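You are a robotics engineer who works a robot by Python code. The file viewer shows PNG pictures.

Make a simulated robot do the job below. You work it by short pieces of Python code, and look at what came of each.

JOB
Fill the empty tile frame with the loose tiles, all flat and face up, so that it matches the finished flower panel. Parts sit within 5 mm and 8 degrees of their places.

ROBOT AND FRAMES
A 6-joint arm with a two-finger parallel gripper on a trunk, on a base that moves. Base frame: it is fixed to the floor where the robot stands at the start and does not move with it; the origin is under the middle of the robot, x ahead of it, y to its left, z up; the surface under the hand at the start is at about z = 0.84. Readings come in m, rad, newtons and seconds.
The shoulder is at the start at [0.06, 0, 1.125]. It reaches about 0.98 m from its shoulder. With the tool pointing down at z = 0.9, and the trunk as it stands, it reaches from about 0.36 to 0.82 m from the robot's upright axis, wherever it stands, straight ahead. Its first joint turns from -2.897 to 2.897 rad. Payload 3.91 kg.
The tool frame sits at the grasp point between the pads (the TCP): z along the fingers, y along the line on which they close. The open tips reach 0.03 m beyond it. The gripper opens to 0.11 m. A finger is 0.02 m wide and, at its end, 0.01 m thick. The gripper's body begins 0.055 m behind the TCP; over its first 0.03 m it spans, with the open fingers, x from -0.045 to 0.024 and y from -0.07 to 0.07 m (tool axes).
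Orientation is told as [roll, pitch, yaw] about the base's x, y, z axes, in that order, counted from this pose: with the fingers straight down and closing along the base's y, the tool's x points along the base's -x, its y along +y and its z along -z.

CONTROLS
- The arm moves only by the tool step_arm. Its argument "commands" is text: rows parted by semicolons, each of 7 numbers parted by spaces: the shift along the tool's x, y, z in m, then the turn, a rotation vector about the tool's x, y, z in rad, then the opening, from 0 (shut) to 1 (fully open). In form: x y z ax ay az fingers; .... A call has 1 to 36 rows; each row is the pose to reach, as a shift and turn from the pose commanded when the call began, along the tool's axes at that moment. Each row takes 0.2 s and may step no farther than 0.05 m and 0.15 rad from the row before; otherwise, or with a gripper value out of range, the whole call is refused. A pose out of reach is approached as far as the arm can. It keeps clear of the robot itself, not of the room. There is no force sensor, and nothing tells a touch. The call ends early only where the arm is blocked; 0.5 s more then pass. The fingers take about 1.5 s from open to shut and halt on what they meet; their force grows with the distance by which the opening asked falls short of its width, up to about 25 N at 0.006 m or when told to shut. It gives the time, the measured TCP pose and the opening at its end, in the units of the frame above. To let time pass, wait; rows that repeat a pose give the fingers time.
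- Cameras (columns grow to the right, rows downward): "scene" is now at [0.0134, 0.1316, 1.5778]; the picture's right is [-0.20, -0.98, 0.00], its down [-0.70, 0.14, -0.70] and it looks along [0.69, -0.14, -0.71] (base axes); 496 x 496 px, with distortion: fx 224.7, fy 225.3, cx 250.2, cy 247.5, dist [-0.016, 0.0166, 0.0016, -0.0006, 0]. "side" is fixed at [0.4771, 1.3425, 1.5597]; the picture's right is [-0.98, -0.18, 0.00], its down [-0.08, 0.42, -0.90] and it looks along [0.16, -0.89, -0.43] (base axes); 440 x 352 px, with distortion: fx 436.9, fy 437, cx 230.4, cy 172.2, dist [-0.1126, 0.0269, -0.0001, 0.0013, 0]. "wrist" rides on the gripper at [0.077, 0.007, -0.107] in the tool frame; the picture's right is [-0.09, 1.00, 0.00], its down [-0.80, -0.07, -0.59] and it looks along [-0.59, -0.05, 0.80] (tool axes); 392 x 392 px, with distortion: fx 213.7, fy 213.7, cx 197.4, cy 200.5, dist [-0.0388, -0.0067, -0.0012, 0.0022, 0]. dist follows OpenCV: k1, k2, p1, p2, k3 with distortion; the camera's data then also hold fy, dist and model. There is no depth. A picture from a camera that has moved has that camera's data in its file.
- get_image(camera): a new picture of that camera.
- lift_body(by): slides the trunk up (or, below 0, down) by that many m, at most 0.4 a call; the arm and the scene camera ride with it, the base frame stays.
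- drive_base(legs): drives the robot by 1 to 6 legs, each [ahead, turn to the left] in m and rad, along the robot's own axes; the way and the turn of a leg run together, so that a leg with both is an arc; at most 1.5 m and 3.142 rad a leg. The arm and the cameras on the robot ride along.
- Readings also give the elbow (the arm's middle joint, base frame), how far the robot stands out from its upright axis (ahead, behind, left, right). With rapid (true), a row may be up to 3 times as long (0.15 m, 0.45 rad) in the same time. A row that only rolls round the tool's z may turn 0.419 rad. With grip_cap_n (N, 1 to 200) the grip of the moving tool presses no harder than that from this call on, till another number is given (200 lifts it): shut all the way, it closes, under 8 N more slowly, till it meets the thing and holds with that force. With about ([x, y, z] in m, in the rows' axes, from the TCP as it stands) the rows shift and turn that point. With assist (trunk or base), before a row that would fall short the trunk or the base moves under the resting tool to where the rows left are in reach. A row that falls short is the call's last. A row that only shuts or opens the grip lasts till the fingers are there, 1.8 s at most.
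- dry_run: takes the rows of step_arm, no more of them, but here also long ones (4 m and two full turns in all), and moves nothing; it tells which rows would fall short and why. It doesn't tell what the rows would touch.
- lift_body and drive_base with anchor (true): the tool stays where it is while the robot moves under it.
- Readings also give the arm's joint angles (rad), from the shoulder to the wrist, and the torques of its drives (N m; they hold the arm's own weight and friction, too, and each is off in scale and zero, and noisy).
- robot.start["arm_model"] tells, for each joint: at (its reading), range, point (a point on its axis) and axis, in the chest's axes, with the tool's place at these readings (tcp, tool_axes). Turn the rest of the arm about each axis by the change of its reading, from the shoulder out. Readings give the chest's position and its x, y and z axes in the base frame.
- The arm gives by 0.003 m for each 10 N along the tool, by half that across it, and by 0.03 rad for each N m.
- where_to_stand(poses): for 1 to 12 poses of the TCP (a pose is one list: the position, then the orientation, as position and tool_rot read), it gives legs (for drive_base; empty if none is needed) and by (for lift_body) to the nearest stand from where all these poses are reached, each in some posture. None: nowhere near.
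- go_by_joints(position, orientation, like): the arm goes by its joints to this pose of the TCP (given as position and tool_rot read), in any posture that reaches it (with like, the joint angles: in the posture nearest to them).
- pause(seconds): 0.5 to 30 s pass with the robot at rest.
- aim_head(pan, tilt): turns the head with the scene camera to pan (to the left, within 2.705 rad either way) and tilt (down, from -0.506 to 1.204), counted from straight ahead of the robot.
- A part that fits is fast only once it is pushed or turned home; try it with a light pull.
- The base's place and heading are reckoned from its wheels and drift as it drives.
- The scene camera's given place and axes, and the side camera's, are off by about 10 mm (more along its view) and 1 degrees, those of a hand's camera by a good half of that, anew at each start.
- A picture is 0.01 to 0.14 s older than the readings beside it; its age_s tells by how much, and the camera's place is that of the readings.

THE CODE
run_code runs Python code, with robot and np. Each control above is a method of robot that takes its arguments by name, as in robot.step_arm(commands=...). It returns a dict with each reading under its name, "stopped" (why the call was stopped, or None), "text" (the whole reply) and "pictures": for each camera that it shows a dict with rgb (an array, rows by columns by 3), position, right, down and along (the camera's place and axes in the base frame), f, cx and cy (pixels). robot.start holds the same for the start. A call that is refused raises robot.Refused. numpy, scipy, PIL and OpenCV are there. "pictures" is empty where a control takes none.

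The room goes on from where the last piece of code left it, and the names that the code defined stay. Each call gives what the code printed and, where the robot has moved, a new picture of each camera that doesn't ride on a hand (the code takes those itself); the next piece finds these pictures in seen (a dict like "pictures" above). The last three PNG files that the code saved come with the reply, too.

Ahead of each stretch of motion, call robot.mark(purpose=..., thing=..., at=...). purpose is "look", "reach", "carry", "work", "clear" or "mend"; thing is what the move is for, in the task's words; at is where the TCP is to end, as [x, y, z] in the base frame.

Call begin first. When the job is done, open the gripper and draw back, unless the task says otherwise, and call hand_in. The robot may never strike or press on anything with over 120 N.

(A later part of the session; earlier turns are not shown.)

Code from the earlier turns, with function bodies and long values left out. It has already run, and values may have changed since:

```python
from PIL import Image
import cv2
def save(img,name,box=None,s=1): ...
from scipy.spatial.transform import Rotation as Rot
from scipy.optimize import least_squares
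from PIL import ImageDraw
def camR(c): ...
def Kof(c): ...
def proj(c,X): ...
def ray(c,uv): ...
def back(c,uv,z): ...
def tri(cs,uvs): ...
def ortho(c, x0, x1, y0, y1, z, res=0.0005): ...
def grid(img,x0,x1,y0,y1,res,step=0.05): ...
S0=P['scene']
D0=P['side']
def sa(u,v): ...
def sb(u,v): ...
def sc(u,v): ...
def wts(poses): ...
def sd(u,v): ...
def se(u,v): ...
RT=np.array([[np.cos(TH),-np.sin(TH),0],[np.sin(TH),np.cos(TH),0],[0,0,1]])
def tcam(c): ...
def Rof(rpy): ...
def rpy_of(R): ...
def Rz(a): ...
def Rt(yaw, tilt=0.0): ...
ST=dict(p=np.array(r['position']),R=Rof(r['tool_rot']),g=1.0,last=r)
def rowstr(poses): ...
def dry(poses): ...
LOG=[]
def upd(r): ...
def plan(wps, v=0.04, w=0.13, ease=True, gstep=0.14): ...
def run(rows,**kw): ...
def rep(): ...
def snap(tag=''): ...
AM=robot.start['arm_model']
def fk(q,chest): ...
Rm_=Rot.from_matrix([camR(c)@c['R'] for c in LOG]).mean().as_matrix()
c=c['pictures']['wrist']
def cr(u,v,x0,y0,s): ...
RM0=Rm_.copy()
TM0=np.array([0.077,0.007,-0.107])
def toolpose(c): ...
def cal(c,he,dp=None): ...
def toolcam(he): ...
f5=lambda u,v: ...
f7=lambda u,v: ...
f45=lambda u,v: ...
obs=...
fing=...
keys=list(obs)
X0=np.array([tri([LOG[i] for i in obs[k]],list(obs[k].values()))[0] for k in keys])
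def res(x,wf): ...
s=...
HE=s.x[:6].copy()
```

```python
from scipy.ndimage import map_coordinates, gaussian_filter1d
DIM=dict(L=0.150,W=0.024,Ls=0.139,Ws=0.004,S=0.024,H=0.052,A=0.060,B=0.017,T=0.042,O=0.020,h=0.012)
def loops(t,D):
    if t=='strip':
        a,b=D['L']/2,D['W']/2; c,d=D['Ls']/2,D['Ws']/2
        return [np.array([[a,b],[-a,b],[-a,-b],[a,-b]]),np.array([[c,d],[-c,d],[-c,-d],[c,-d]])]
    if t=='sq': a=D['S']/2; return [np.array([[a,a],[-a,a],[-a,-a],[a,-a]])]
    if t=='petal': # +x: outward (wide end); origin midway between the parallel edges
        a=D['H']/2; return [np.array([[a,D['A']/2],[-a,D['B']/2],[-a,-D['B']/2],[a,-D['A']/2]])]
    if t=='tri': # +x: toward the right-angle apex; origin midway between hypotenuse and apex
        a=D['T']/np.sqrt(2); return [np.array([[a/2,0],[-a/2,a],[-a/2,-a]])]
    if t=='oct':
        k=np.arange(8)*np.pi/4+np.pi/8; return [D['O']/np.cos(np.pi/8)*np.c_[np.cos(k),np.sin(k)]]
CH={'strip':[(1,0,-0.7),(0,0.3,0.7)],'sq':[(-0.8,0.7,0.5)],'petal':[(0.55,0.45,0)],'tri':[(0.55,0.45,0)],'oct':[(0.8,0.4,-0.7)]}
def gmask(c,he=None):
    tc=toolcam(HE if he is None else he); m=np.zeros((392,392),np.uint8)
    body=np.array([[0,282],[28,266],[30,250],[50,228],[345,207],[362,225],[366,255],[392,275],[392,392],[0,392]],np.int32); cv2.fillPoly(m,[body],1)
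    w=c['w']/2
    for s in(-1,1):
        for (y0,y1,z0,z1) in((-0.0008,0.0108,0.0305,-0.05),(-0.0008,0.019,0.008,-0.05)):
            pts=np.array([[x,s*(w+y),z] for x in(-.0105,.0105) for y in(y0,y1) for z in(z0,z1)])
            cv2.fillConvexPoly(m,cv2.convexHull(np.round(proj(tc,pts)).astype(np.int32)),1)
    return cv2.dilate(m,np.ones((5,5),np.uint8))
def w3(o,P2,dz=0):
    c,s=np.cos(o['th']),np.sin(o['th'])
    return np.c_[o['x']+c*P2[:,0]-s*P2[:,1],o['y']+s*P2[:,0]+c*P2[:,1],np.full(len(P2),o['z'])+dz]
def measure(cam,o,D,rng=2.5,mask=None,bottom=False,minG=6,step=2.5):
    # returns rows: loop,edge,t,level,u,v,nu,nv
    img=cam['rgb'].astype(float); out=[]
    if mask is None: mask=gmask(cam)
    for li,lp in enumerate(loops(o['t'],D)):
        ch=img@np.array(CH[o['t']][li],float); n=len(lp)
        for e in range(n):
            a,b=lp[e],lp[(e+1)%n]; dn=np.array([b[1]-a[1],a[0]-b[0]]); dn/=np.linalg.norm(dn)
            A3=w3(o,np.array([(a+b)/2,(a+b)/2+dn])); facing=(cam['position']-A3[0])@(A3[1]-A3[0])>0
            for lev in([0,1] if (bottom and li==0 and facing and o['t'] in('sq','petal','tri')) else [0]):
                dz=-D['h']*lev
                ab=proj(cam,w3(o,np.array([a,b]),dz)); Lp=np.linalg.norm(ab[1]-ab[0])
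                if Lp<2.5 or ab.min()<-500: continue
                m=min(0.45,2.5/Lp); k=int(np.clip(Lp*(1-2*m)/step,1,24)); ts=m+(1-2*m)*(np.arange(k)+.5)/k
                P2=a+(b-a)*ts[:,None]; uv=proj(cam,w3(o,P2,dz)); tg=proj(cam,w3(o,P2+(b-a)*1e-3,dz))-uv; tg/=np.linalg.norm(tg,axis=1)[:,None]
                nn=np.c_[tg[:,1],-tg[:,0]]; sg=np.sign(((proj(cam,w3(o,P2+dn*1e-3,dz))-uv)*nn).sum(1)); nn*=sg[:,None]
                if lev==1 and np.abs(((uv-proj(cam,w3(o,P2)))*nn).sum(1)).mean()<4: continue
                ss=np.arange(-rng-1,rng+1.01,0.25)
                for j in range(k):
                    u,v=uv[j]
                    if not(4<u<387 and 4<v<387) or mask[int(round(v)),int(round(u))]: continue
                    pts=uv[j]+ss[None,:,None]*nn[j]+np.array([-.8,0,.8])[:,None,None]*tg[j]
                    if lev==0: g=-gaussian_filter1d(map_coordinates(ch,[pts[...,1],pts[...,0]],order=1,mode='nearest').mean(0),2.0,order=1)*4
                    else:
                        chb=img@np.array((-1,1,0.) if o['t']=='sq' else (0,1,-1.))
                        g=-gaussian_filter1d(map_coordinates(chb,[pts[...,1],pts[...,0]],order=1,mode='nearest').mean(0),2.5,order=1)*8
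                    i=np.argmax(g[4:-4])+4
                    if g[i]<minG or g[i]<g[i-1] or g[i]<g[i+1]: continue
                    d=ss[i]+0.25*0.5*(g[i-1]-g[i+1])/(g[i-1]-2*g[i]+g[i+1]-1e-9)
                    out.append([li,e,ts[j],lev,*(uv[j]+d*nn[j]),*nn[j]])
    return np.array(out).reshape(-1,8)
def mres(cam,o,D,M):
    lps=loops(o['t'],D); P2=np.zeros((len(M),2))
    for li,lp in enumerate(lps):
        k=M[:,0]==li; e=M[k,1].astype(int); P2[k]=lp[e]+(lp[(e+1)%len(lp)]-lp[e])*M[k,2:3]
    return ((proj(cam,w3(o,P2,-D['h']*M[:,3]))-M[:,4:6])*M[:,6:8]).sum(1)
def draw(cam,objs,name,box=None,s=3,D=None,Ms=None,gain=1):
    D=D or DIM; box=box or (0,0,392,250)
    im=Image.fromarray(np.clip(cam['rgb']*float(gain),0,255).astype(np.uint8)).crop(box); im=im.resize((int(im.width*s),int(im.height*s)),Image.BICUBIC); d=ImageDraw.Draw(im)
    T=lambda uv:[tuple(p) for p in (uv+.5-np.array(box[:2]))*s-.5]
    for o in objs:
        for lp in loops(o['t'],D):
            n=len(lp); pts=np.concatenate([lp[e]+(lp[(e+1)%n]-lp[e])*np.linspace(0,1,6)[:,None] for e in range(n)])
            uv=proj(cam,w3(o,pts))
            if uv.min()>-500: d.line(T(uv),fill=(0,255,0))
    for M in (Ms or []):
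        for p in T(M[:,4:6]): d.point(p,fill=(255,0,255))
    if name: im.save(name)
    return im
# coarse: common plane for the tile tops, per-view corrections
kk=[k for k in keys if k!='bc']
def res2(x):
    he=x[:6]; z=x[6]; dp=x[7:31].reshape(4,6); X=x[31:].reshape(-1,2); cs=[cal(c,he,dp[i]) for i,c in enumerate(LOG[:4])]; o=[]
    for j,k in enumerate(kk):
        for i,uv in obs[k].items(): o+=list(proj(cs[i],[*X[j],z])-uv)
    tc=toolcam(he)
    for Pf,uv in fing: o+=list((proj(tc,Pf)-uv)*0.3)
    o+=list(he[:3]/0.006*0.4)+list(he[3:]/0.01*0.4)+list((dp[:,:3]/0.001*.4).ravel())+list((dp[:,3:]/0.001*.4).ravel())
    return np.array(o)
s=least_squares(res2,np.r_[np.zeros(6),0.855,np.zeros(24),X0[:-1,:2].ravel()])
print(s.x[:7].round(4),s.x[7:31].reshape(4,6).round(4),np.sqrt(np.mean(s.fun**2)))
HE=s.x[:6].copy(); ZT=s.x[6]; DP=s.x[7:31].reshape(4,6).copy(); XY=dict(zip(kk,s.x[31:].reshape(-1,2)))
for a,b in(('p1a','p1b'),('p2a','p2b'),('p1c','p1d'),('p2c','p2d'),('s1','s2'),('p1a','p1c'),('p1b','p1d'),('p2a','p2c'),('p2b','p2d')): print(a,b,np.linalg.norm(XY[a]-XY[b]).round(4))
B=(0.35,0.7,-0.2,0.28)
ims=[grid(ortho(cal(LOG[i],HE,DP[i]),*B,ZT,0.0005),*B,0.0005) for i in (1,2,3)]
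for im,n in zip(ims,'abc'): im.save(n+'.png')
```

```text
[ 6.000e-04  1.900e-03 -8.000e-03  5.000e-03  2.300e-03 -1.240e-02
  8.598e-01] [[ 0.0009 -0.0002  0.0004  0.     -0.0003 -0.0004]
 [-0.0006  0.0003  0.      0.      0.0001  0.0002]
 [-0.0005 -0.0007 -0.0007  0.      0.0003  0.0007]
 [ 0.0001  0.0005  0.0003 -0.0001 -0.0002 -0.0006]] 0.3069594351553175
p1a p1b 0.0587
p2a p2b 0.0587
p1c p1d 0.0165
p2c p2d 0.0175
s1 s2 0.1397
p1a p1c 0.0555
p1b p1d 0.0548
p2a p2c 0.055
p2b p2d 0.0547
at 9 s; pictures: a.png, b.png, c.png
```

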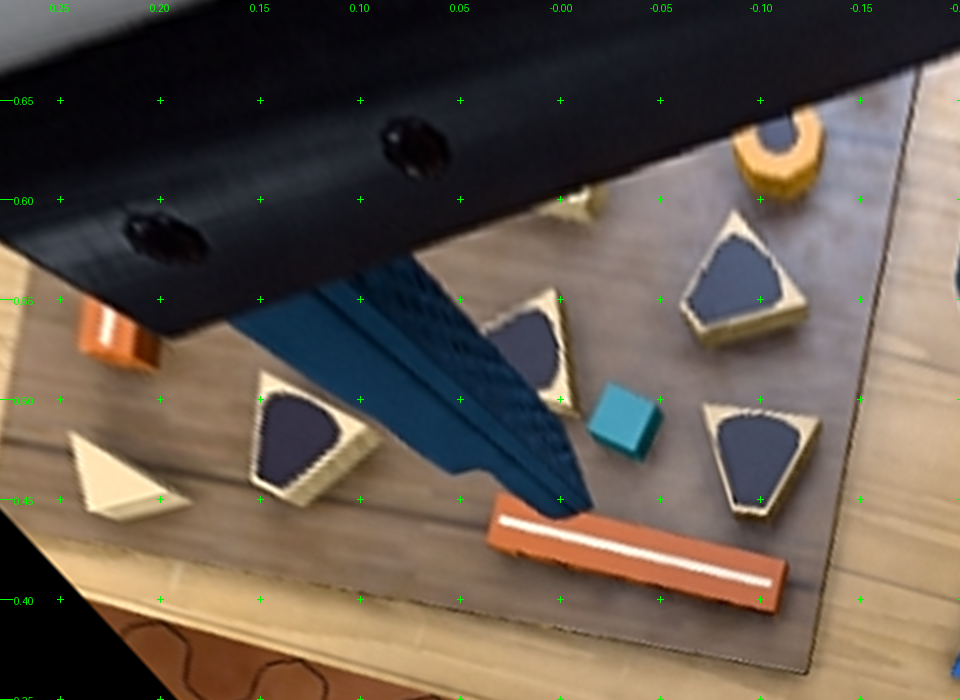

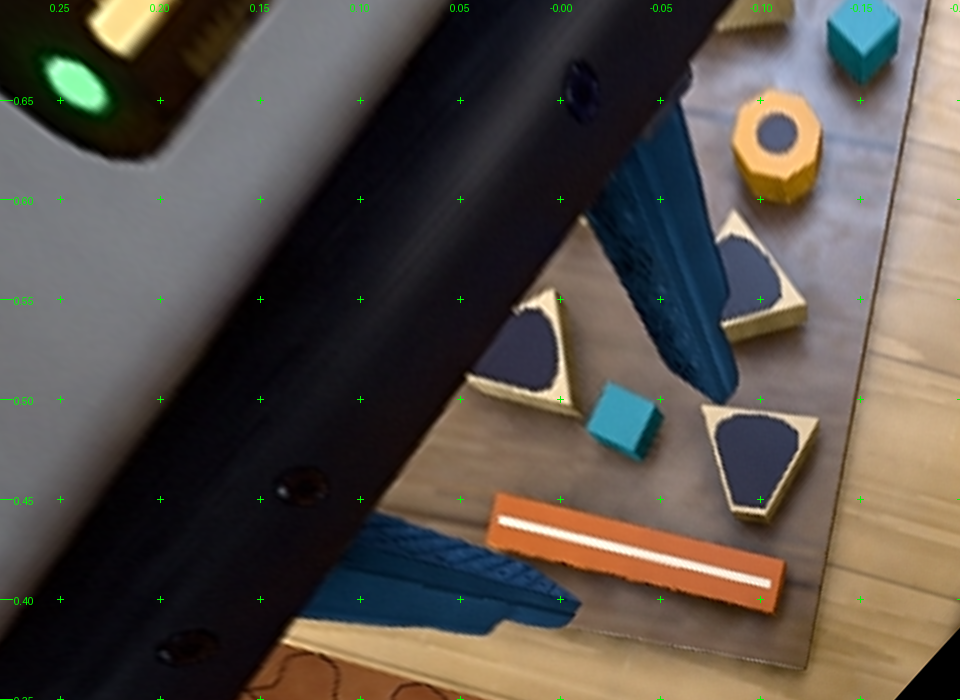

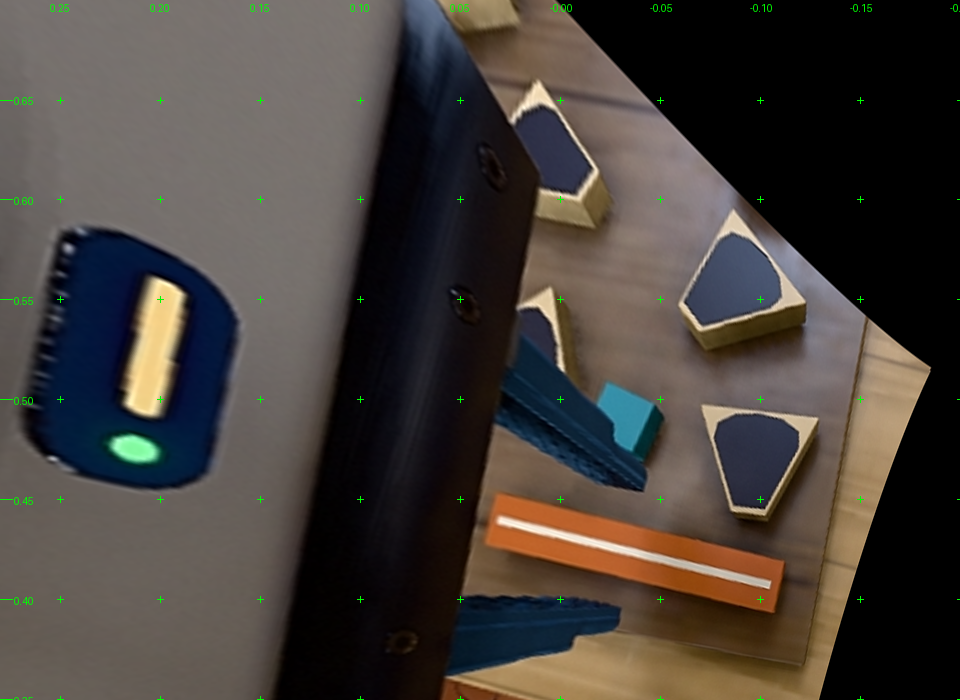

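```python
def op(c,r_,B=(0.35,0.7,-0.2,0.28),res=0.0005): return np.array([B[1]-r_*res,B[3]-c*res])
def mk(t,c,d,z=None): return dict(t=t,x=c[0],y=c[1],th=np.arctan2(d[1],d[0]),z=ZT if z is None else z)
def mkpetal(a,b,c,d,z=None):
    w=(a+b)/2; n=(c+d)/2; return mk('petal',(w+n)/2,w-n,z)
def mktri(a,b,ap,z=None):
    m=(a+b)/2; return mk('tri',(m+ap)/2,ap-m,z)
DIM.update(L=0.147,W=0.026,S=0.026,H=0.051,A=0.0587,B=0.017,T=0.042,O=0.021,h=0.013,Ls=0.1397)
OB=dict(sA=mk('strip',op(635,551),op(498,520)-op(771,583)),
 p1=mkpetal(op(702,404),op(819,418),op(733,514),op(766,518)),
 p2=mkpetal(op(734,209),op(806,303),op(679,305),op(696,334)),
 q1=mk('sq',op(622,417),op(657,403)-op(609,383)),
 p3=mkpetal(op(553,288),op(574,404),op(466,378),op(460,345)),
 p4=mkpetal(op(262,372),op(365,424),op(250,481),op(280,496)),
 t1=mktri(op(69,430),op(166,497),op(88,513)),
 oc=mk('oct',op(777,133),np.array([1,0.3])))
def fingmeas():
    pass
def BA(views,names,rngs=(2.5,1.5,1.2),sp=0.001,sr=0.001,dims=tuple(DIM),wf=0.5,verbose=True):
    global HE,ZT
    for rg in rngs:
        MM=[]
        for i in views:
            c=cal(LOG[i],HE,DPS.get(i)); m=gmask(c)
            for n in names:
                M=measure(c,OB[n],DIM,rg,m,bottom=True)
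                if len(M)>3: MM.append((i,n,M))
        nv=len(views); nd=len(dims)
        def un(x):
            D=dict(DIM); D.update(zip(dims,x[7:7+nd])); dp=x[7+nd:7+nd+6*nv].reshape(-1,6); oo=x[7+nd+6*nv:].reshape(-1,3)
            return x[:6],x[6],D,dp,{n:dict(t=OB[n]['t'],x=o[0],y=o[1],th=o[2],z=x[6]) for n,o in zip(names,oo)}
        d0=np.array([DIM[k] for k in dims])
        def f(x):
            he,z,D,dp,oo=un(x); cs={i:cal(LOG[i],he,dp[j]) for j,i in enumerate(views)}
            r_=np.concatenate([mres(cs[i],oo[n],D,M) for i,n,M in MM]); r_=np.sign(r_)*np.sqrt(2*0.09*(np.sqrt(1+r_**2/0.09)-1))
            tc=toolcam(he)
            return np.r_[r_,np.concatenate([(proj(tc,a)-b)*wf for a,b in fing]),he[:3]/0.006*.4,he[3:]/0.01*.4,(dp[:,:3]/sp*.4).ravel(),(dp[:,3:]/sr*.4).ravel(),(x[7:7+nd]-d0)*100]
        x0=np.r_[HE,ZT,d0,np.concatenate([DPS.get(i,np.zeros(6)) for i in views]),np.concatenate([[OB[n][k] for k in('x','y','th')] for n in names])]
        s=least_squares(f,x0,x_scale=0.001,max_nfev=12)
        HE,ZT,D,dp,oo=un(s.x); HE=HE.copy(); DIM.update(D); OB.update(oo)
        for j,i in enumerate(views): DPS[i]=dp[j].copy()
    if verbose:
        print('rms',np.sqrt(np.mean(s.fun**2)).round(3),'HE',HE.round(4),'ZT',round(ZT,4)); print({k:round(v*1000,2) for k,v in DIM.items()})
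        for i in views: print(i,(DPS[i]*1000).round(1))
        for n in names: o=OB[n]; print(n,round(o['x'],4),round(o['y'],4),round(np.degrees(o['th']),1))
    return MM
DPS={i:DP[i] for i in range(4)}
MM=BA([0,1,2,3],list(OB))
for i,n in zip((1,2,3),'abc'): draw(cal(LOG[i],HE,DPS[i]),OB.values(),n+'.png',(0,40,392,240) if i<3 else (0,40,260,240),3.5 if i<3 else 5,Ms=[M for j,_,M in MM if j==i])
```

```text
rms 0.208 HE [ 0.0008  0.0018 -0.0084  0.0048  0.0019 -0.0108] ZT 0.859
{'L': np.float64(149.64), 'W': np.float64(26.93), 'Ls': np.float64(140.11), 'Ws': np.float64(4.17), 'S': np.float64(26.81), 'H': np.float64(51.67), 'A': np.float64(59.99), 'B': np.float64(17.93), 'T': np.float64(49.91), 'O': np.float64(21.33), 'h': np.float64(12.96)}
0 [ 0.7  0.1 -0.1 -0.4 -0.3 -0.1]
1 [-0.5  0.6  0.4  0.1  0.1 -0.4]
2 [-0.6 -0.9 -0.1  0.  -0.1  1.1]
3 [ 0.4  0.3 -0.3 -0.2  0.4 -0.6]
sA 0.4242 -0.0373 76.7
p1 0.4698 -0.0971 -6.5
p2 0.5577 -0.0844 -52.3
q1 0.4922 -0.0295 -115.1
p3 0.5235 0.0251 -81.1
p4 0.4777 0.1368 -26.8
t1 0.4522 0.2268 148.2
oc 0.6348 -0.108 32.8
at 9 s; pictures: a.png, b.png, c.png
```

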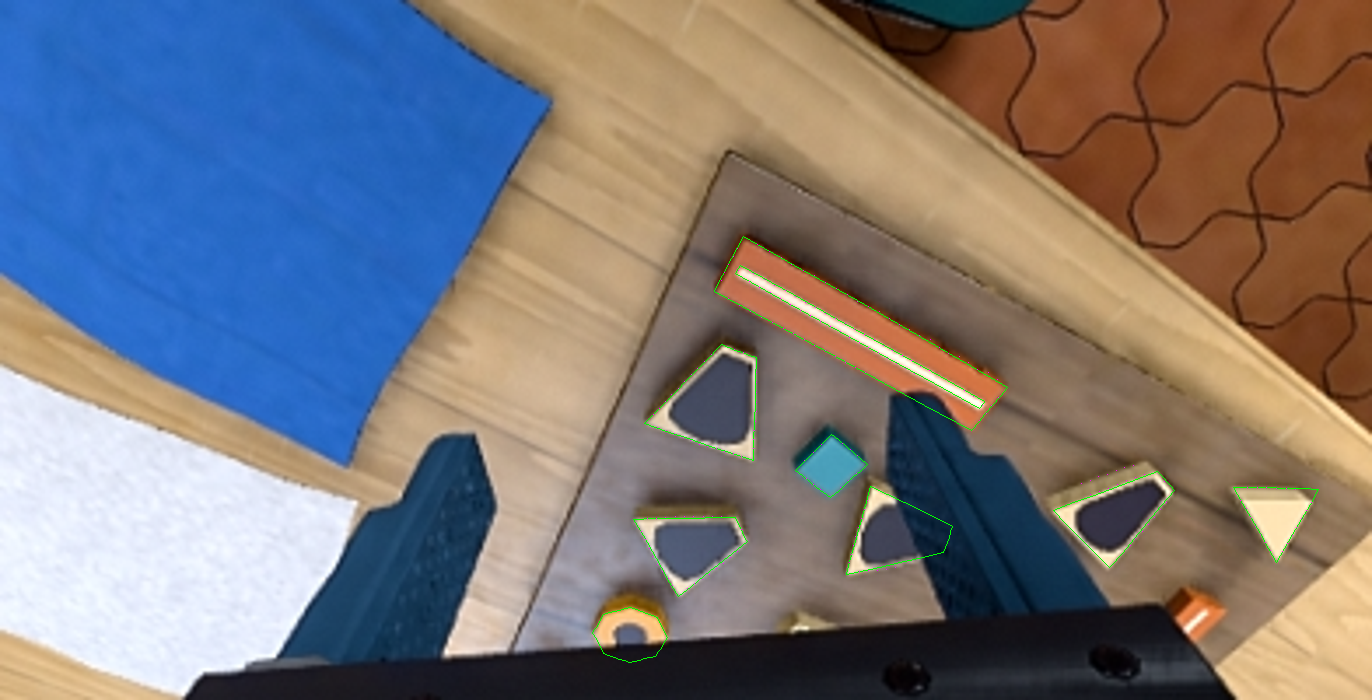

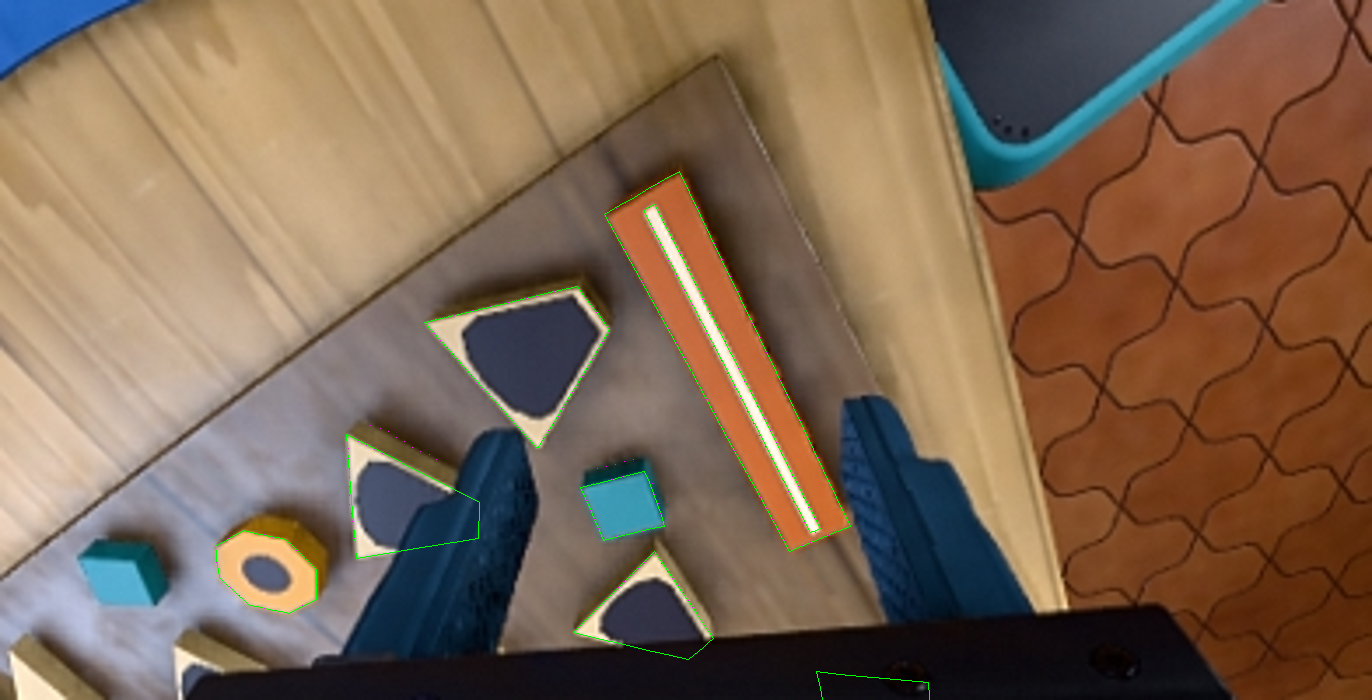

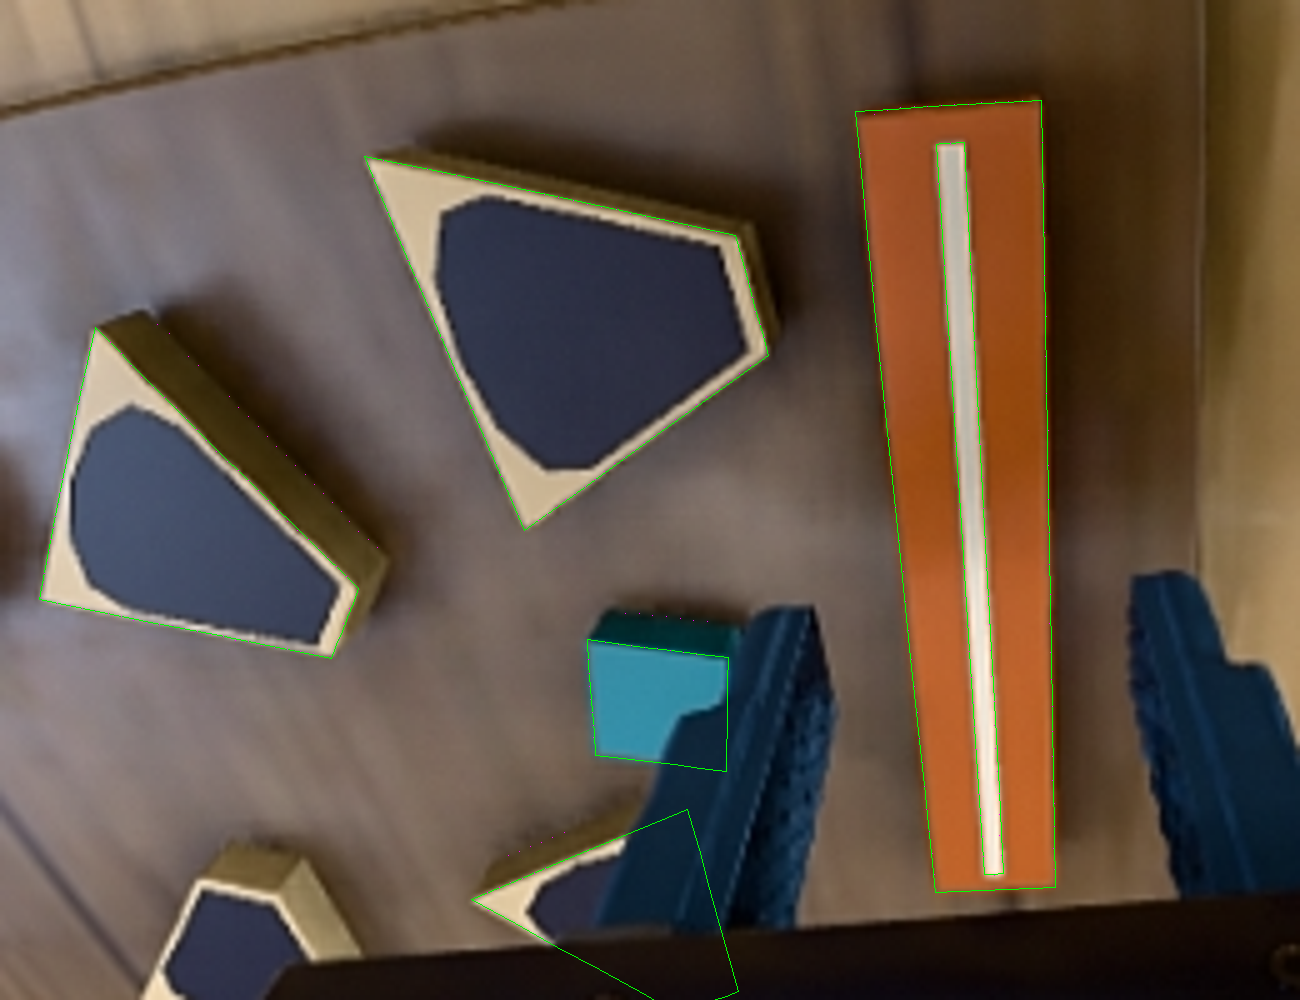

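```python
DIM.update(L=0.1494,W=0.0267,S=0.0267,H=0.0515,A=0.0598,B=0.0172,T=0.0415,O=0.0212,h=0.013)
def coarse(cam,o,rxy=0.004,rth=0.1,mask=None):
    img=cam['rgb'].astype(float); mask=gmask(cam) if mask is None else mask
    res=0.0005; Rr=0.09 if o['t']=='strip' else 0.045; Rr+=rxy
    g=np.arange(-Rr,Rr,res); X,Y=np.meshgrid(o['x']+g,o['y']+g,indexing='ij')
    uv=proj(cam,np.stack([X,Y,np.full_like(X,o['z'])],-1)).astype(np.float32)
    ok=cv2.remap((1-mask).astype(np.uint8),uv[...,0],uv[...,1],cv2.INTER_NEAREST).astype(float)
    chs=[cv2.remap((img@np.array(k,float)).astype(np.float32),uv[...,0],uv[...,1],cv2.INTER_LINEAR) for k in CH[o['t']]]
    grs=[(cv2.Sobel(k,cv2.CV_32F,0,1,ksize=5)*ok/64,cv2.Sobel(k,cv2.CV_32F,1,0,ksize=5)*ok/64) for k in chs]
    n=int(round(rxy/res)); best=(-1e9,)
    for dth in np.arange(-rth,rth+1e-6,0.008 if o['t']=='strip' else 0.02):
        oo=dict(o,th=o['th']+dth); sc_=np.zeros((2*n+1,2*n+1))
        for lp,(gx,gy) in zip(loops(o['t'],DIM),grs):
            Pw=w3(oo,lp)[:,:2]
            for e in range(len(lp)):
                a,b=Pw[e],Pw[(e+1)%len(lp)]; Ln=np.linalg.norm(b-a); nn=np.array([b[1]-a[1],a[0]-b[0]])/Ln
                G=-(gx*nn[0]+gy*nn[1]); G=np.sign(G)*np.sqrt(np.abs(G))
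                k=max(2,min(16,int(Ln/0.002)))
                for t in (np.arange(k)+.5)/k:
                    i,j=np.round((a+(b-a)*t-[o['x'],o['y']]+Rr)/res).astype(int)
                    sc_+=G[i-n:i+n+1,j-n:j+n+1]
        i,j=np.unravel_index(sc_.argmax(),sc_.shape)
        if sc_[i,j]>best[0]: best=(sc_[i,j],dict(oo,x=o['x']+(i-n)*res,y=o['y']+(j-n)*res))
    return best[1]
def locate(cam,o,rxy=0.004,rth=0.1,mask=None,freez=False):
    mask=gmask(cam) if mask is None else mask
    if rxy>0: o=coarse(cam,o,rxy,rth,mask)
    ks=['x','y','th']+(['z'] if freez else [])
    for rg in(1.8,1.2,1.2):
        M=measure(cam,o,DIM,rg,mask,step=1.5)
        if len(M)<6: return dict(o,n=len(M),rms=9,M=M)
        x0=np.array([o[k] for k in ks])
        s=least_squares(lambda x:np.r_[mres(cam,dict(o,**dict(zip(ks,x))),DIM,M),(x-x0)*np.array([100,100,2,100])[:len(ks)]],x0,loss='soft_l1',f_scale=0.3,x_scale=0.001)
        o=dict(o,**dict(zip(ks,s.x)))
    return dict(o,n=len(M),rms=float(np.sqrt(np.mean(s.fun**2))),M=M)
def show(o): return f"{o['t']} ({o['x']:.4f},{o['y']:.4f},{o['z']:.4f}) {np.degrees(o['th']):.1f}deg n={o.get('n')} rms={o.get('rms',0):.2f}"
def corrected(c,p,R):
    # command that brings the tool from its pose in picture c to (p,R)
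    pt,Rtl=toolpose(c); return ST['p']+(np.asarray(p)-pt), R@Rtl.T@ST['R']
def Tof(o):
    T=np.eye(4); T[:3,:3]=Rz(o['th']); T[:3,3]=[o['x'],o['y'],o['z']]; return T
def Ttool(c):
    p,R=toolpose(c); T=np.eye(4); T[:3,:3]=R; T[:3,3]=p; return T
def tp(c):
    p,R=toolpose(c); return f"tool {p.round(4)} rpy {rpy_of(R).round(4)} vs cmd mm {((p-c['pc'])*1000).round(1)} mrad {(Rot.from_matrix(R@c['Rc'].T).as_rotvec()*1000).round(1)} w {c['w']}"
c=LOG[3]; o=locate(cal(c,HE),OB['sA']); print(show(o),tp(c))
pg=np.array([o['x'],o['y'],ZT+0.030-0.006]); Rg=Rt(o['th'])
pc,Rc=corrected(c,pg,Rg)
robot.mark(purpose='reach',thing='nearest orange strip tile',at=pg.round(4).tolist())
run(plan([(pc+[0,0,0.015],Rc,0.38),(pc,Rc,0.36)],v=0.02)+[(pc,Rc,0.0)]); rep()
c=snap('gA'); print(tp(c)); o=locate(cal(c,HE),o); print(show(o)); print(show(locate(cal(c,HE),o,0,freez=True)))
HOLD=np.linalg.inv(Ttool(c))@Tof(o); print(HOLD.round(4))
draw(cal(c,HE),[o],'a.png',(100,20,300,240),4.5)
```

```text
strip (0.4237,-0.0377,0.8590) 76.7deg n=119 rms=0.18 tool [ 0.422  -0.0435  0.9251] rpy [0.0031 0.002  1.3859] vs cmd mm [-0.  -1.5  0.1] mrad [-1.4  3.4  5.9] w 0.0463
t 10.7 p [ 0.4236 -0.0374  0.8836] rpy [-0.005, 0.002, 1.332] err mm [-0.2 -1.3  0.7] mrad [-4.4 -0.9  0. ] w 0.0259 base [-0.0003, -0.0011, 0.002] chest z 1.1267 q [0.099, 0.571, 0.0, 2.354, -0.007, 0.213, -1.422]
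tool [ 0.4232 -0.0367  0.8821] rpy [-0.0044  0.0015  1.3311] vs cmd mm [-0.6 -0.6 -0.8] mrad [-3.7 -0.5 -0.9] w 0.0259
strip (0.4237,-0.0355,0.8590) 76.4deg n=83 rms=0.18
strip (0.4237,-0.0355,0.8591) 76.4deg n=83 rms=0.18
[[-1.00e+00  2.30e-03  1.50e-03 -1.40e-03]
 [ 2.30e-03  1.00e+00 -4.40e-03 -1.00e-04]
 [-1.50e-03 -4.40e-03 -1.00e+00  2.31e-02]
 [ 0.00e+00  0.00e+00  0.00e+00  1.00e+00]]
at 11 s; pictures: scene, side, a.png
```

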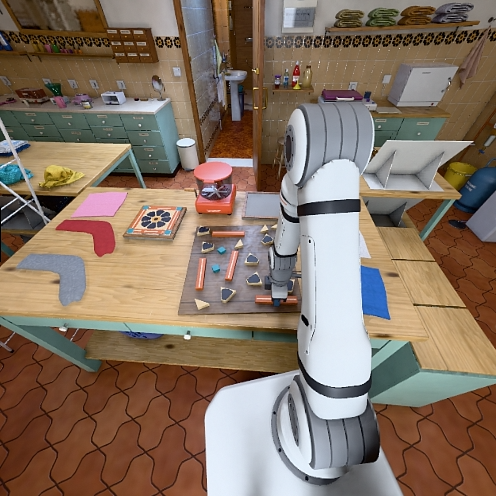

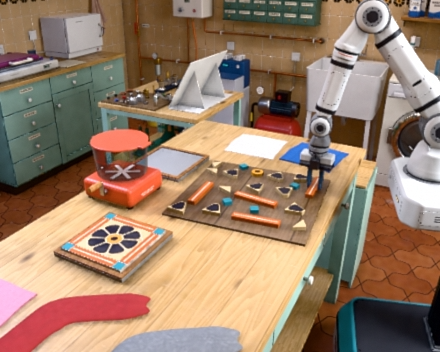

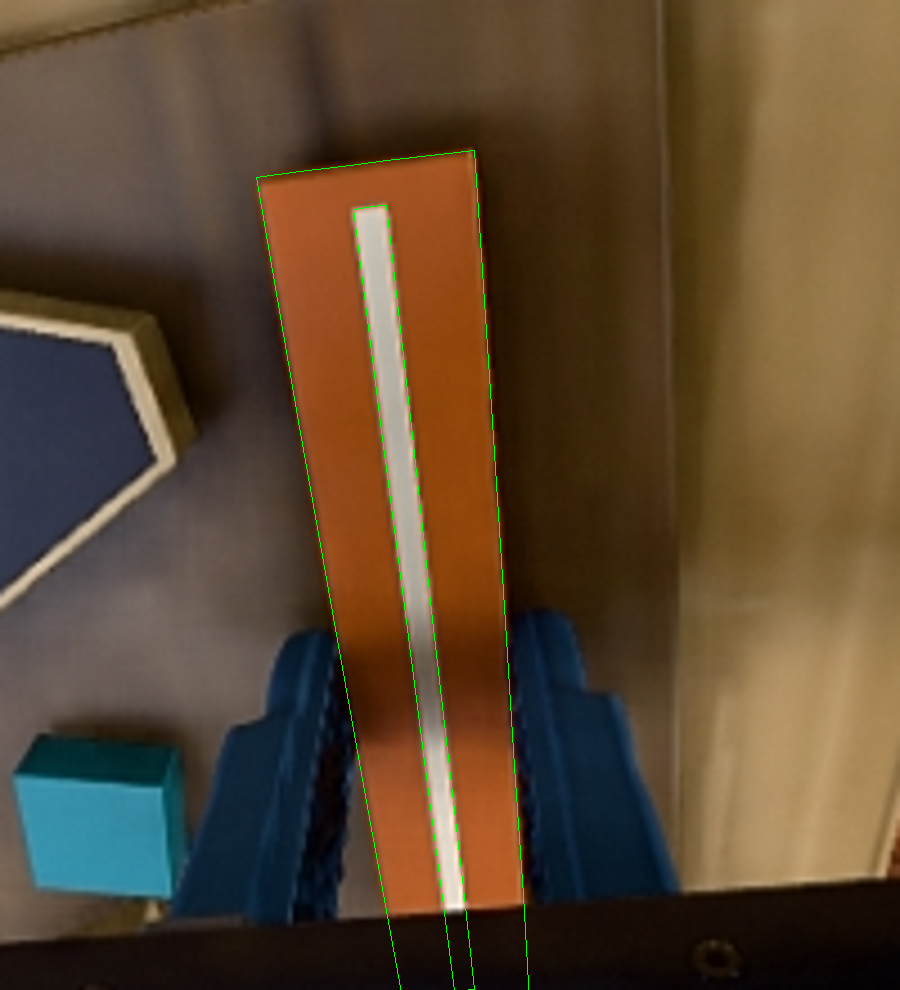

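```python
for n in('p1','p2','q1'):
    for i in(2,3,4): print(n,i,show(locate(cal(LOG[i],HE),OB[n])))
OB['t1']=locate(cal(LOG[1],HE,DPS[1]),OB['t1'],0.006,0.2); print(show(OB['t1']))
DPS[4]=np.zeros(6)
MM=BA([0,1,2,3,4],['sA','p1','p2','q1','p3','p4','oc'],dims=('L','W','Ls','Ws','S','H','A','B','O','h'))
Sx=seen['scene']; Dx=seen['side']
save(Sx['rgb'],'a.png',(150,140,330,340),6); save(Dx['rgb'],'b.png',(40,110,260,290),6)
```

```text
p1 2 petal (0.4703,-0.0962,0.8590) -6.5deg n=70 rms=0.25
p1 3 petal (0.4694,-0.0973,0.8590) -6.4deg n=84 rms=0.14
p1 4 petal (0.4690,-0.0953,0.8590) -6.4deg n=88 rms=0.10
p2 2 petal (0.5583,-0.0841,0.8590) -52.6deg n=32 rms=0.25
p2 3 petal (0.5576,-0.0845,0.8590) -52.1deg n=78 rms=0.23
p2 4 petal (0.5571,-0.0825,0.8590) -52.2deg n=37 rms=0.17
q1 2 sq (0.4927,-0.0288,0.8590) -116.2deg n=31 rms=0.23
q1 3 sq (0.4921,-0.0297,0.8590) -115.1deg n=26 rms=0.06
q1 4 sq (0.4917,-0.0278,0.8590) -115.5deg n=42 rms=0.10
tri (0.4572,0.2297,0.8590) 148.8deg n=29 rms=0.14
rms 0.202 HE [ 0.001   0.0014 -0.0084  0.0054 -0.001  -0.0108] ZT 0.8584
{'L': np.float64(150.15), 'W': np.float64(26.98), 'Ls': np.float64(140.76), 'Ws': np.float64(4.15), 'S': np.float64(26.71), 'H': np.float64(51.78), 'A': np.float64(60.09), 'B': np.float64(17.64), 'T': 41.5, 'O': np.float64(21.37), 'h': np.float64(13.2)}
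0 [ 0.5 -0.1 -0.2 -0.4 -0.2 -0.2]
1 [-0.6  0.7  0.4  0.1  0.1 -0.6]
2 [-0.6 -0.4 -0.   0.  -0.2  0.9]
3 [ 0.3  1.  -0.3 -0.2 -0.  -1.1]
4 [ 0.3 -1.2  0.1  0.   0.4  0.9]
sA 0.4242 -0.0363 76.7
p1 0.4699 -0.0963 -6.4
p2 0.558 -0.0834 -52.3
q1 0.4925 -0.0285 -115.2
p3 0.5237 0.0264 -81.0
p4 0.4777 0.1387 -26.7
oc 0.6352 -0.107 34.4
at 11 s; pictures: a.png, b.png
```

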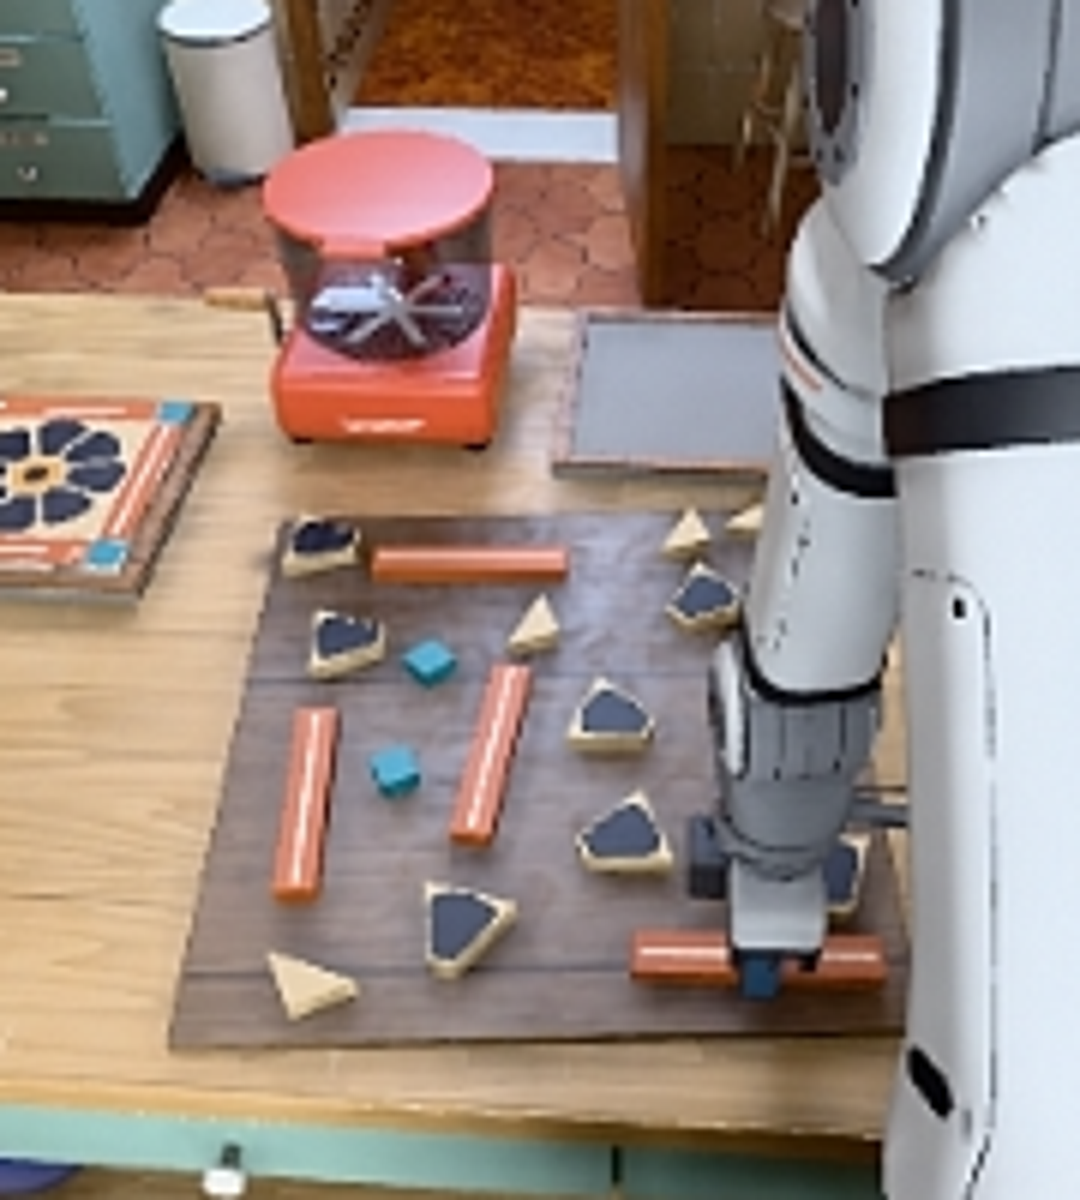

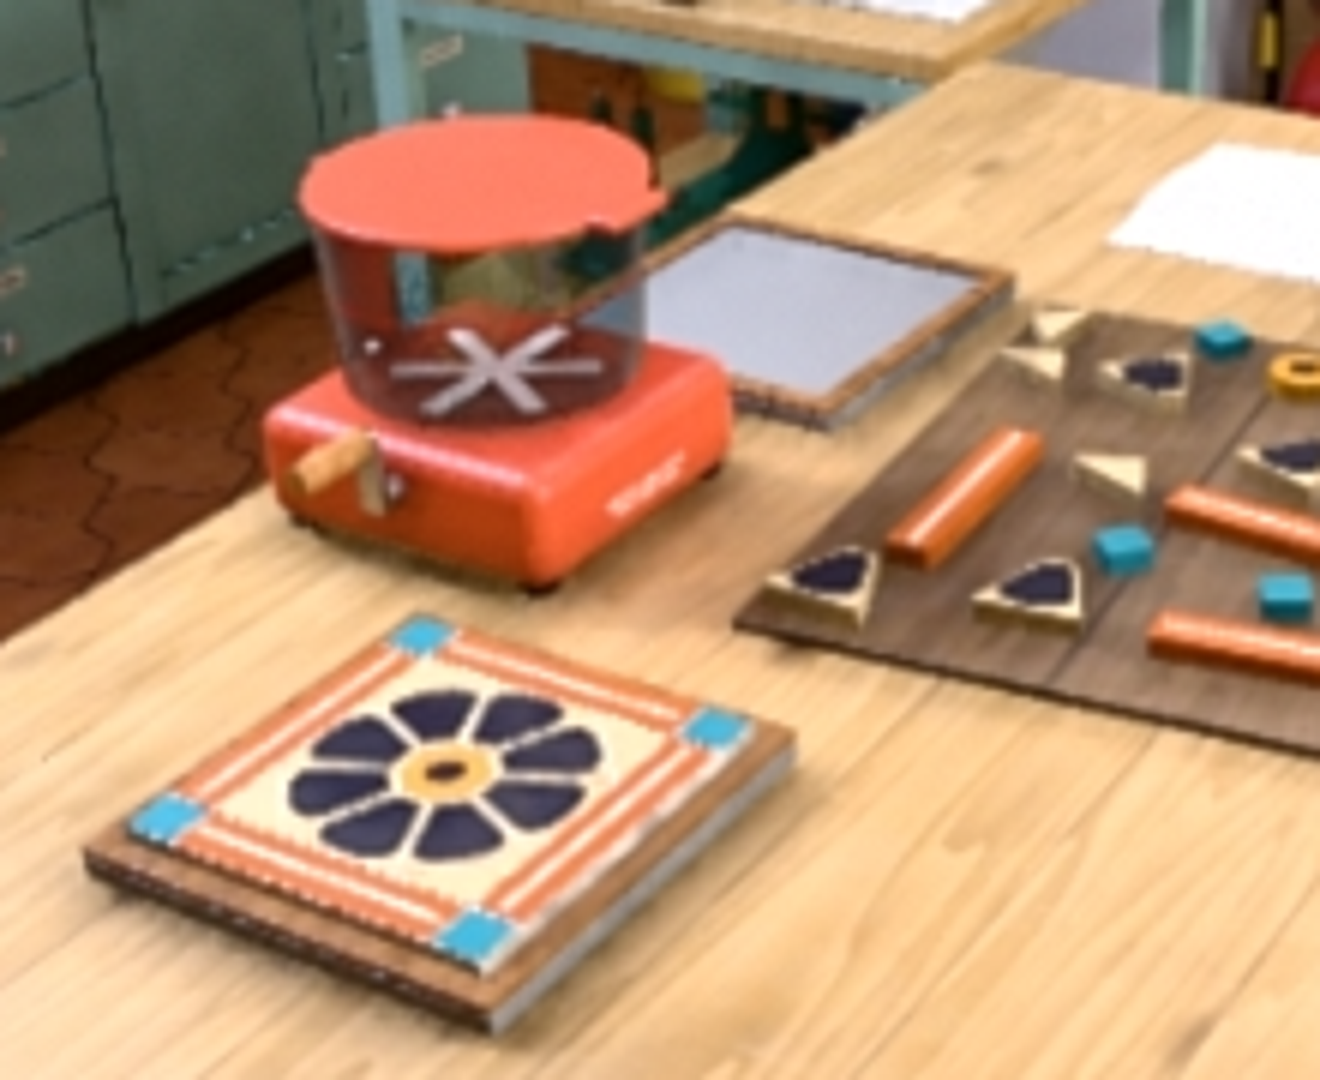

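```python
def adj(c,d):
    e=dict(c); e['position']=c['position']+d[:3]; e['right'],e['down'],e['along']=Rot.from_rotvec(d[3:]).as_matrix()@camR(c); return e
def cen(o,dx=0): return w3(o,np.array([[dx,0.]]))[0]
known=[(cen(OB['oc']),(842,376),(869,164)),(cen(OB['q1']),(795,528),(1019,217)),(cen(OB['p1'],.003),(887,534),(1043,184)),(cen(OB['p2'],.003),(846,444),(944,180)),(cen(OB['p3'],.003),(717,503),(977,239)),(cen(OB['p4'],.003),(582,579),(1022,311)),(cen(OB['sA']),(830,606),(1097,223))]
free=[((432,244),(490,333),0.846),((336,684),(1060,457),0.846),((556,357),(749,280),.859),((527,450),(857,311),.859),((868,320),(815,142),.859),((228,206),(298,433),None),((288,272),(477,403),None),((98,265),(316,541),None),((176,150),(112,464),None),((344,156),(282,342),None),((660,200),(556,195),None),((890,205),(676,102),None),((886,75),(485,62),None)]
def f(x):
    a=adj(S0,x[:6]); b=adj(D0,x[6:12]); o=[]
    for X,p,q in known: o+=list(proj(a,X)-sa(*p))+list(proj(b,X)-sb(*q))
    Z=[]
    for p,q,z in free:
        X,_=tri([a,b],[sa(*p),sb(*q)]); o+=list(proj(a,X)-sa(*p))+list(proj(b,X)-sb(*q)); Z.append(X[2])
        if z: o.append((X[2]-z)/0.003*.4)
    o+=list((np.array(Z[5:10])-np.mean(Z[5:10]))/0.003*.4)
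    return np.r_[o,x[:3]/.012*.4,x[3:6]/.017*.4,x[6:9]/.012*.4,x[9:]/.017*.4]
s=least_squares(f,np.zeros(12)); print(s.x.round(4),np.sqrt(np.mean(s.fun**2)))
dS,dD=s.x[:6].copy(),s.x[6:].copy(); Sc=adj(S0,dS); Dc=adj(D0,dD)
for p,q,z in free: X=tri([Sc,Dc],[sa(*p),sb(*q)])[0]; print(X.round(4),(RT.T@X).round(4))
Sx2=adj(Sx,dS)
ga=lambda u,v:cr(u,v,150,140,6); gb=lambda u,v:cr(u,v,40,110,6)
X=tri([Sx2,Dc],[ga(380,186),gb(476,182)])[0]; print('lid centre',(RT.T@X).round(3),'edge',(back(Sx2,[ga(495,182),ga(264,195)],X[2])@RT).round(3))
print('chopper base',(back(Sx2,[ga(500,385),ga(516,275)],0.91)@RT).round(3))
print('table edges',(back(Sc,[se(100,777),se(450,791),se(800,810),se(330,459),se(440,463),se(750,473)],0.84)@RT).round(3))
print('table edges D',(back(Dc,[sd(1075,520),sd(815,1050),sd(10,720),sd(240,585),sd(560,395)],0.84)@RT).round(3))
for z in(0.15,0.2,0.25,0.3):
    print(z,'shelf S',(back(Sc,[se(230,869),se(450,884),se(660,900)],z)@RT)[:,0].round(3),'D',(back(Dc,[sd(998,825),sd(905,1050)],z)@RT)[:,0].round(3))
for z in (0.2,0.25,0.3):
    print(z,'base front',back(cal(LOG[3],HE),[sc(750,299),sc(860,268),sc(945,244)],z)[:,0].round(3),back(cal(LOG[1],HE),[sc(540,70),sc(640,116)],z)[:,0].round(3))
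print('chest front',back(Sc,[se(560,932),se(720,893)],0.9668).round(3))
```

```text
[ 0.0162 -0.0018 -0.0051  0.0187  0.0081 -0.0042 -0.0079  0.0113 -0.0032
  0.0044  0.      0.0128] 0.23215860850735784
[0.8903 0.2328 0.8457] [0.8036 0.4483 0.8457]
[0.4418 0.3139 0.8446] [0.3491 0.4145 0.8446]
[0.7027 0.1305 0.8591] [0.6476 0.3022 0.8591]
[0.6082 0.164  0.859 ] [0.5477 0.3111 0.859 ]
[ 0.6921 -0.1476  0.858 ] [0.707  0.0304 0.858 ]
[0.9645 0.4254 0.8678] [0.8273 0.6534 0.8678]
[0.8548 0.3621 0.8672] [0.7369 0.5646 0.8672]
[0.9019 0.5374 0.8682] [0.7386 0.7461 0.8682]
[1.0736 0.4879 0.8669] [0.9172 0.7412 0.8669]
[1.0263 0.3148 0.8668] [0.9148 0.5617 0.8668]
[0.9035 0.0042 0.8529] [0.8736 0.2303 0.8529]
[ 0.8446 -0.2179  0.8555] [8.723e-01 5.000e-04 8.555e-01]
[ 1.0702 -0.2868  0.8525] [ 1.1079 -0.0097  0.8525]
lid centre [1.006 0.378 1.03 ] edge [[1.016 0.285 1.03 ]
 [0.987 0.469 1.03 ]]
chopper base [[0.905 0.276 0.91 ]
 [1.072 0.28  0.91 ]]
table edges [[ 0.303  0.875  0.84 ]
 [ 0.306  0.368  0.84 ]
 [ 0.304 -0.115  0.84 ]
 [ 1.132  0.881  0.84 ]
 [ 1.124  0.599  0.84 ]
 [ 1.112 -0.157  0.84 ]]
table edges D [[ 0.299 -0.136  0.84 ]
 [ 0.303  0.807  0.84 ]
 [ 1.141  0.781  0.84 ]
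 [ 1.128  0.468  0.84 ]
 [ 1.113 -0.233  0.84 ]]
0.15 shelf S [0.378 0.371 0.362] D [0.374 0.373]
0.2 shelf S [0.364 0.358 0.349] D [0.364 0.364]
0.25 shelf S [0.351 0.344 0.336] D [0.355 0.355]
0.3 shelf S [0.337 0.331 0.324] D [0.346 0.346]
0.2 base front [ 0.077 -0.089 -0.215] [0.254 0.269]
0.25 base front [ 0.096 -0.06  -0.179] [0.257 0.272]
0.3 base front [ 0.115 -0.031 -0.142] [0.261 0.275]
chest front [[ 0.162  0.149  0.967]
 [ 0.163 -0.015  0.967]]
at 11 s; pictures: none, as the robot has not moved
```

```python
c=LOG[4]; o=locate(cal(c,HE),OB['sA']); HOLD=np.linalg.inv(Ttool(c))@Tof(o); print(HOLD.round(4))
robot.mark(purpose='carry',thing='orange strip to the near side of the tile frame',at=[0.90,-0.12,0.89])
run(plan([(ST['p']+[0,0,0.03],ST['R'],0),((0.52,-0.02,1.0),Rt(np.pi/2),0)])); rep(); c=snap('liftA'); print(tp(c))
def held(c,H):
    T=Ttool(c)@H; return dict(x=T[0,3],y=T[1,3],z=T[2,3],th=np.arctan2(T[1,0],T[0,0]))
o=dict(held(c,HOLD),t='strip'); print(show(o),show(locate(cal(c,HE),o,0)))
draw(cal(c,HE),[o],'a.png',None,3)
```

```text
[[-1.00e+00  4.10e-03  1.50e-03 -1.70e-03]
 [ 4.00e-03  1.00e+00 -4.40e-03 -2.00e-04]
 [-1.50e-03 -4.40e-03 -1.00e+00  2.37e-02]
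 [ 0.00e+00  0.00e+00  0.00e+00  1.00e+00]]
t 12.3 p [ 0.5198 -0.0214  1.0021] rpy [0.001, 0.005, 1.574] err mm [-0.2 -1.4  2.1] mrad [-5.   1.   3.2] w 0.0259 base [-0.0003, -0.0011, 0.002] chest z 1.1266 q [0.047, 0.426, 0.0, 2.046, -0.005, 0.668, -1.614]
tool [ 0.5195 -0.0227  1.0014] rpy [-2.000e-04  3.300e-03  1.572e+00] vs cmd mm [-0.5 -2.7  1.4] mrad [-3.3 -0.2  1.2] w 0.0259
strip (0.5197,-0.0211,0.9778) 90.3deg n=None rms=0.00 strip (0.5197,-0.0212,0.9778) 90.3deg n=81 rms=0.30
at 12 s; pictures: scene, side, a.png
```

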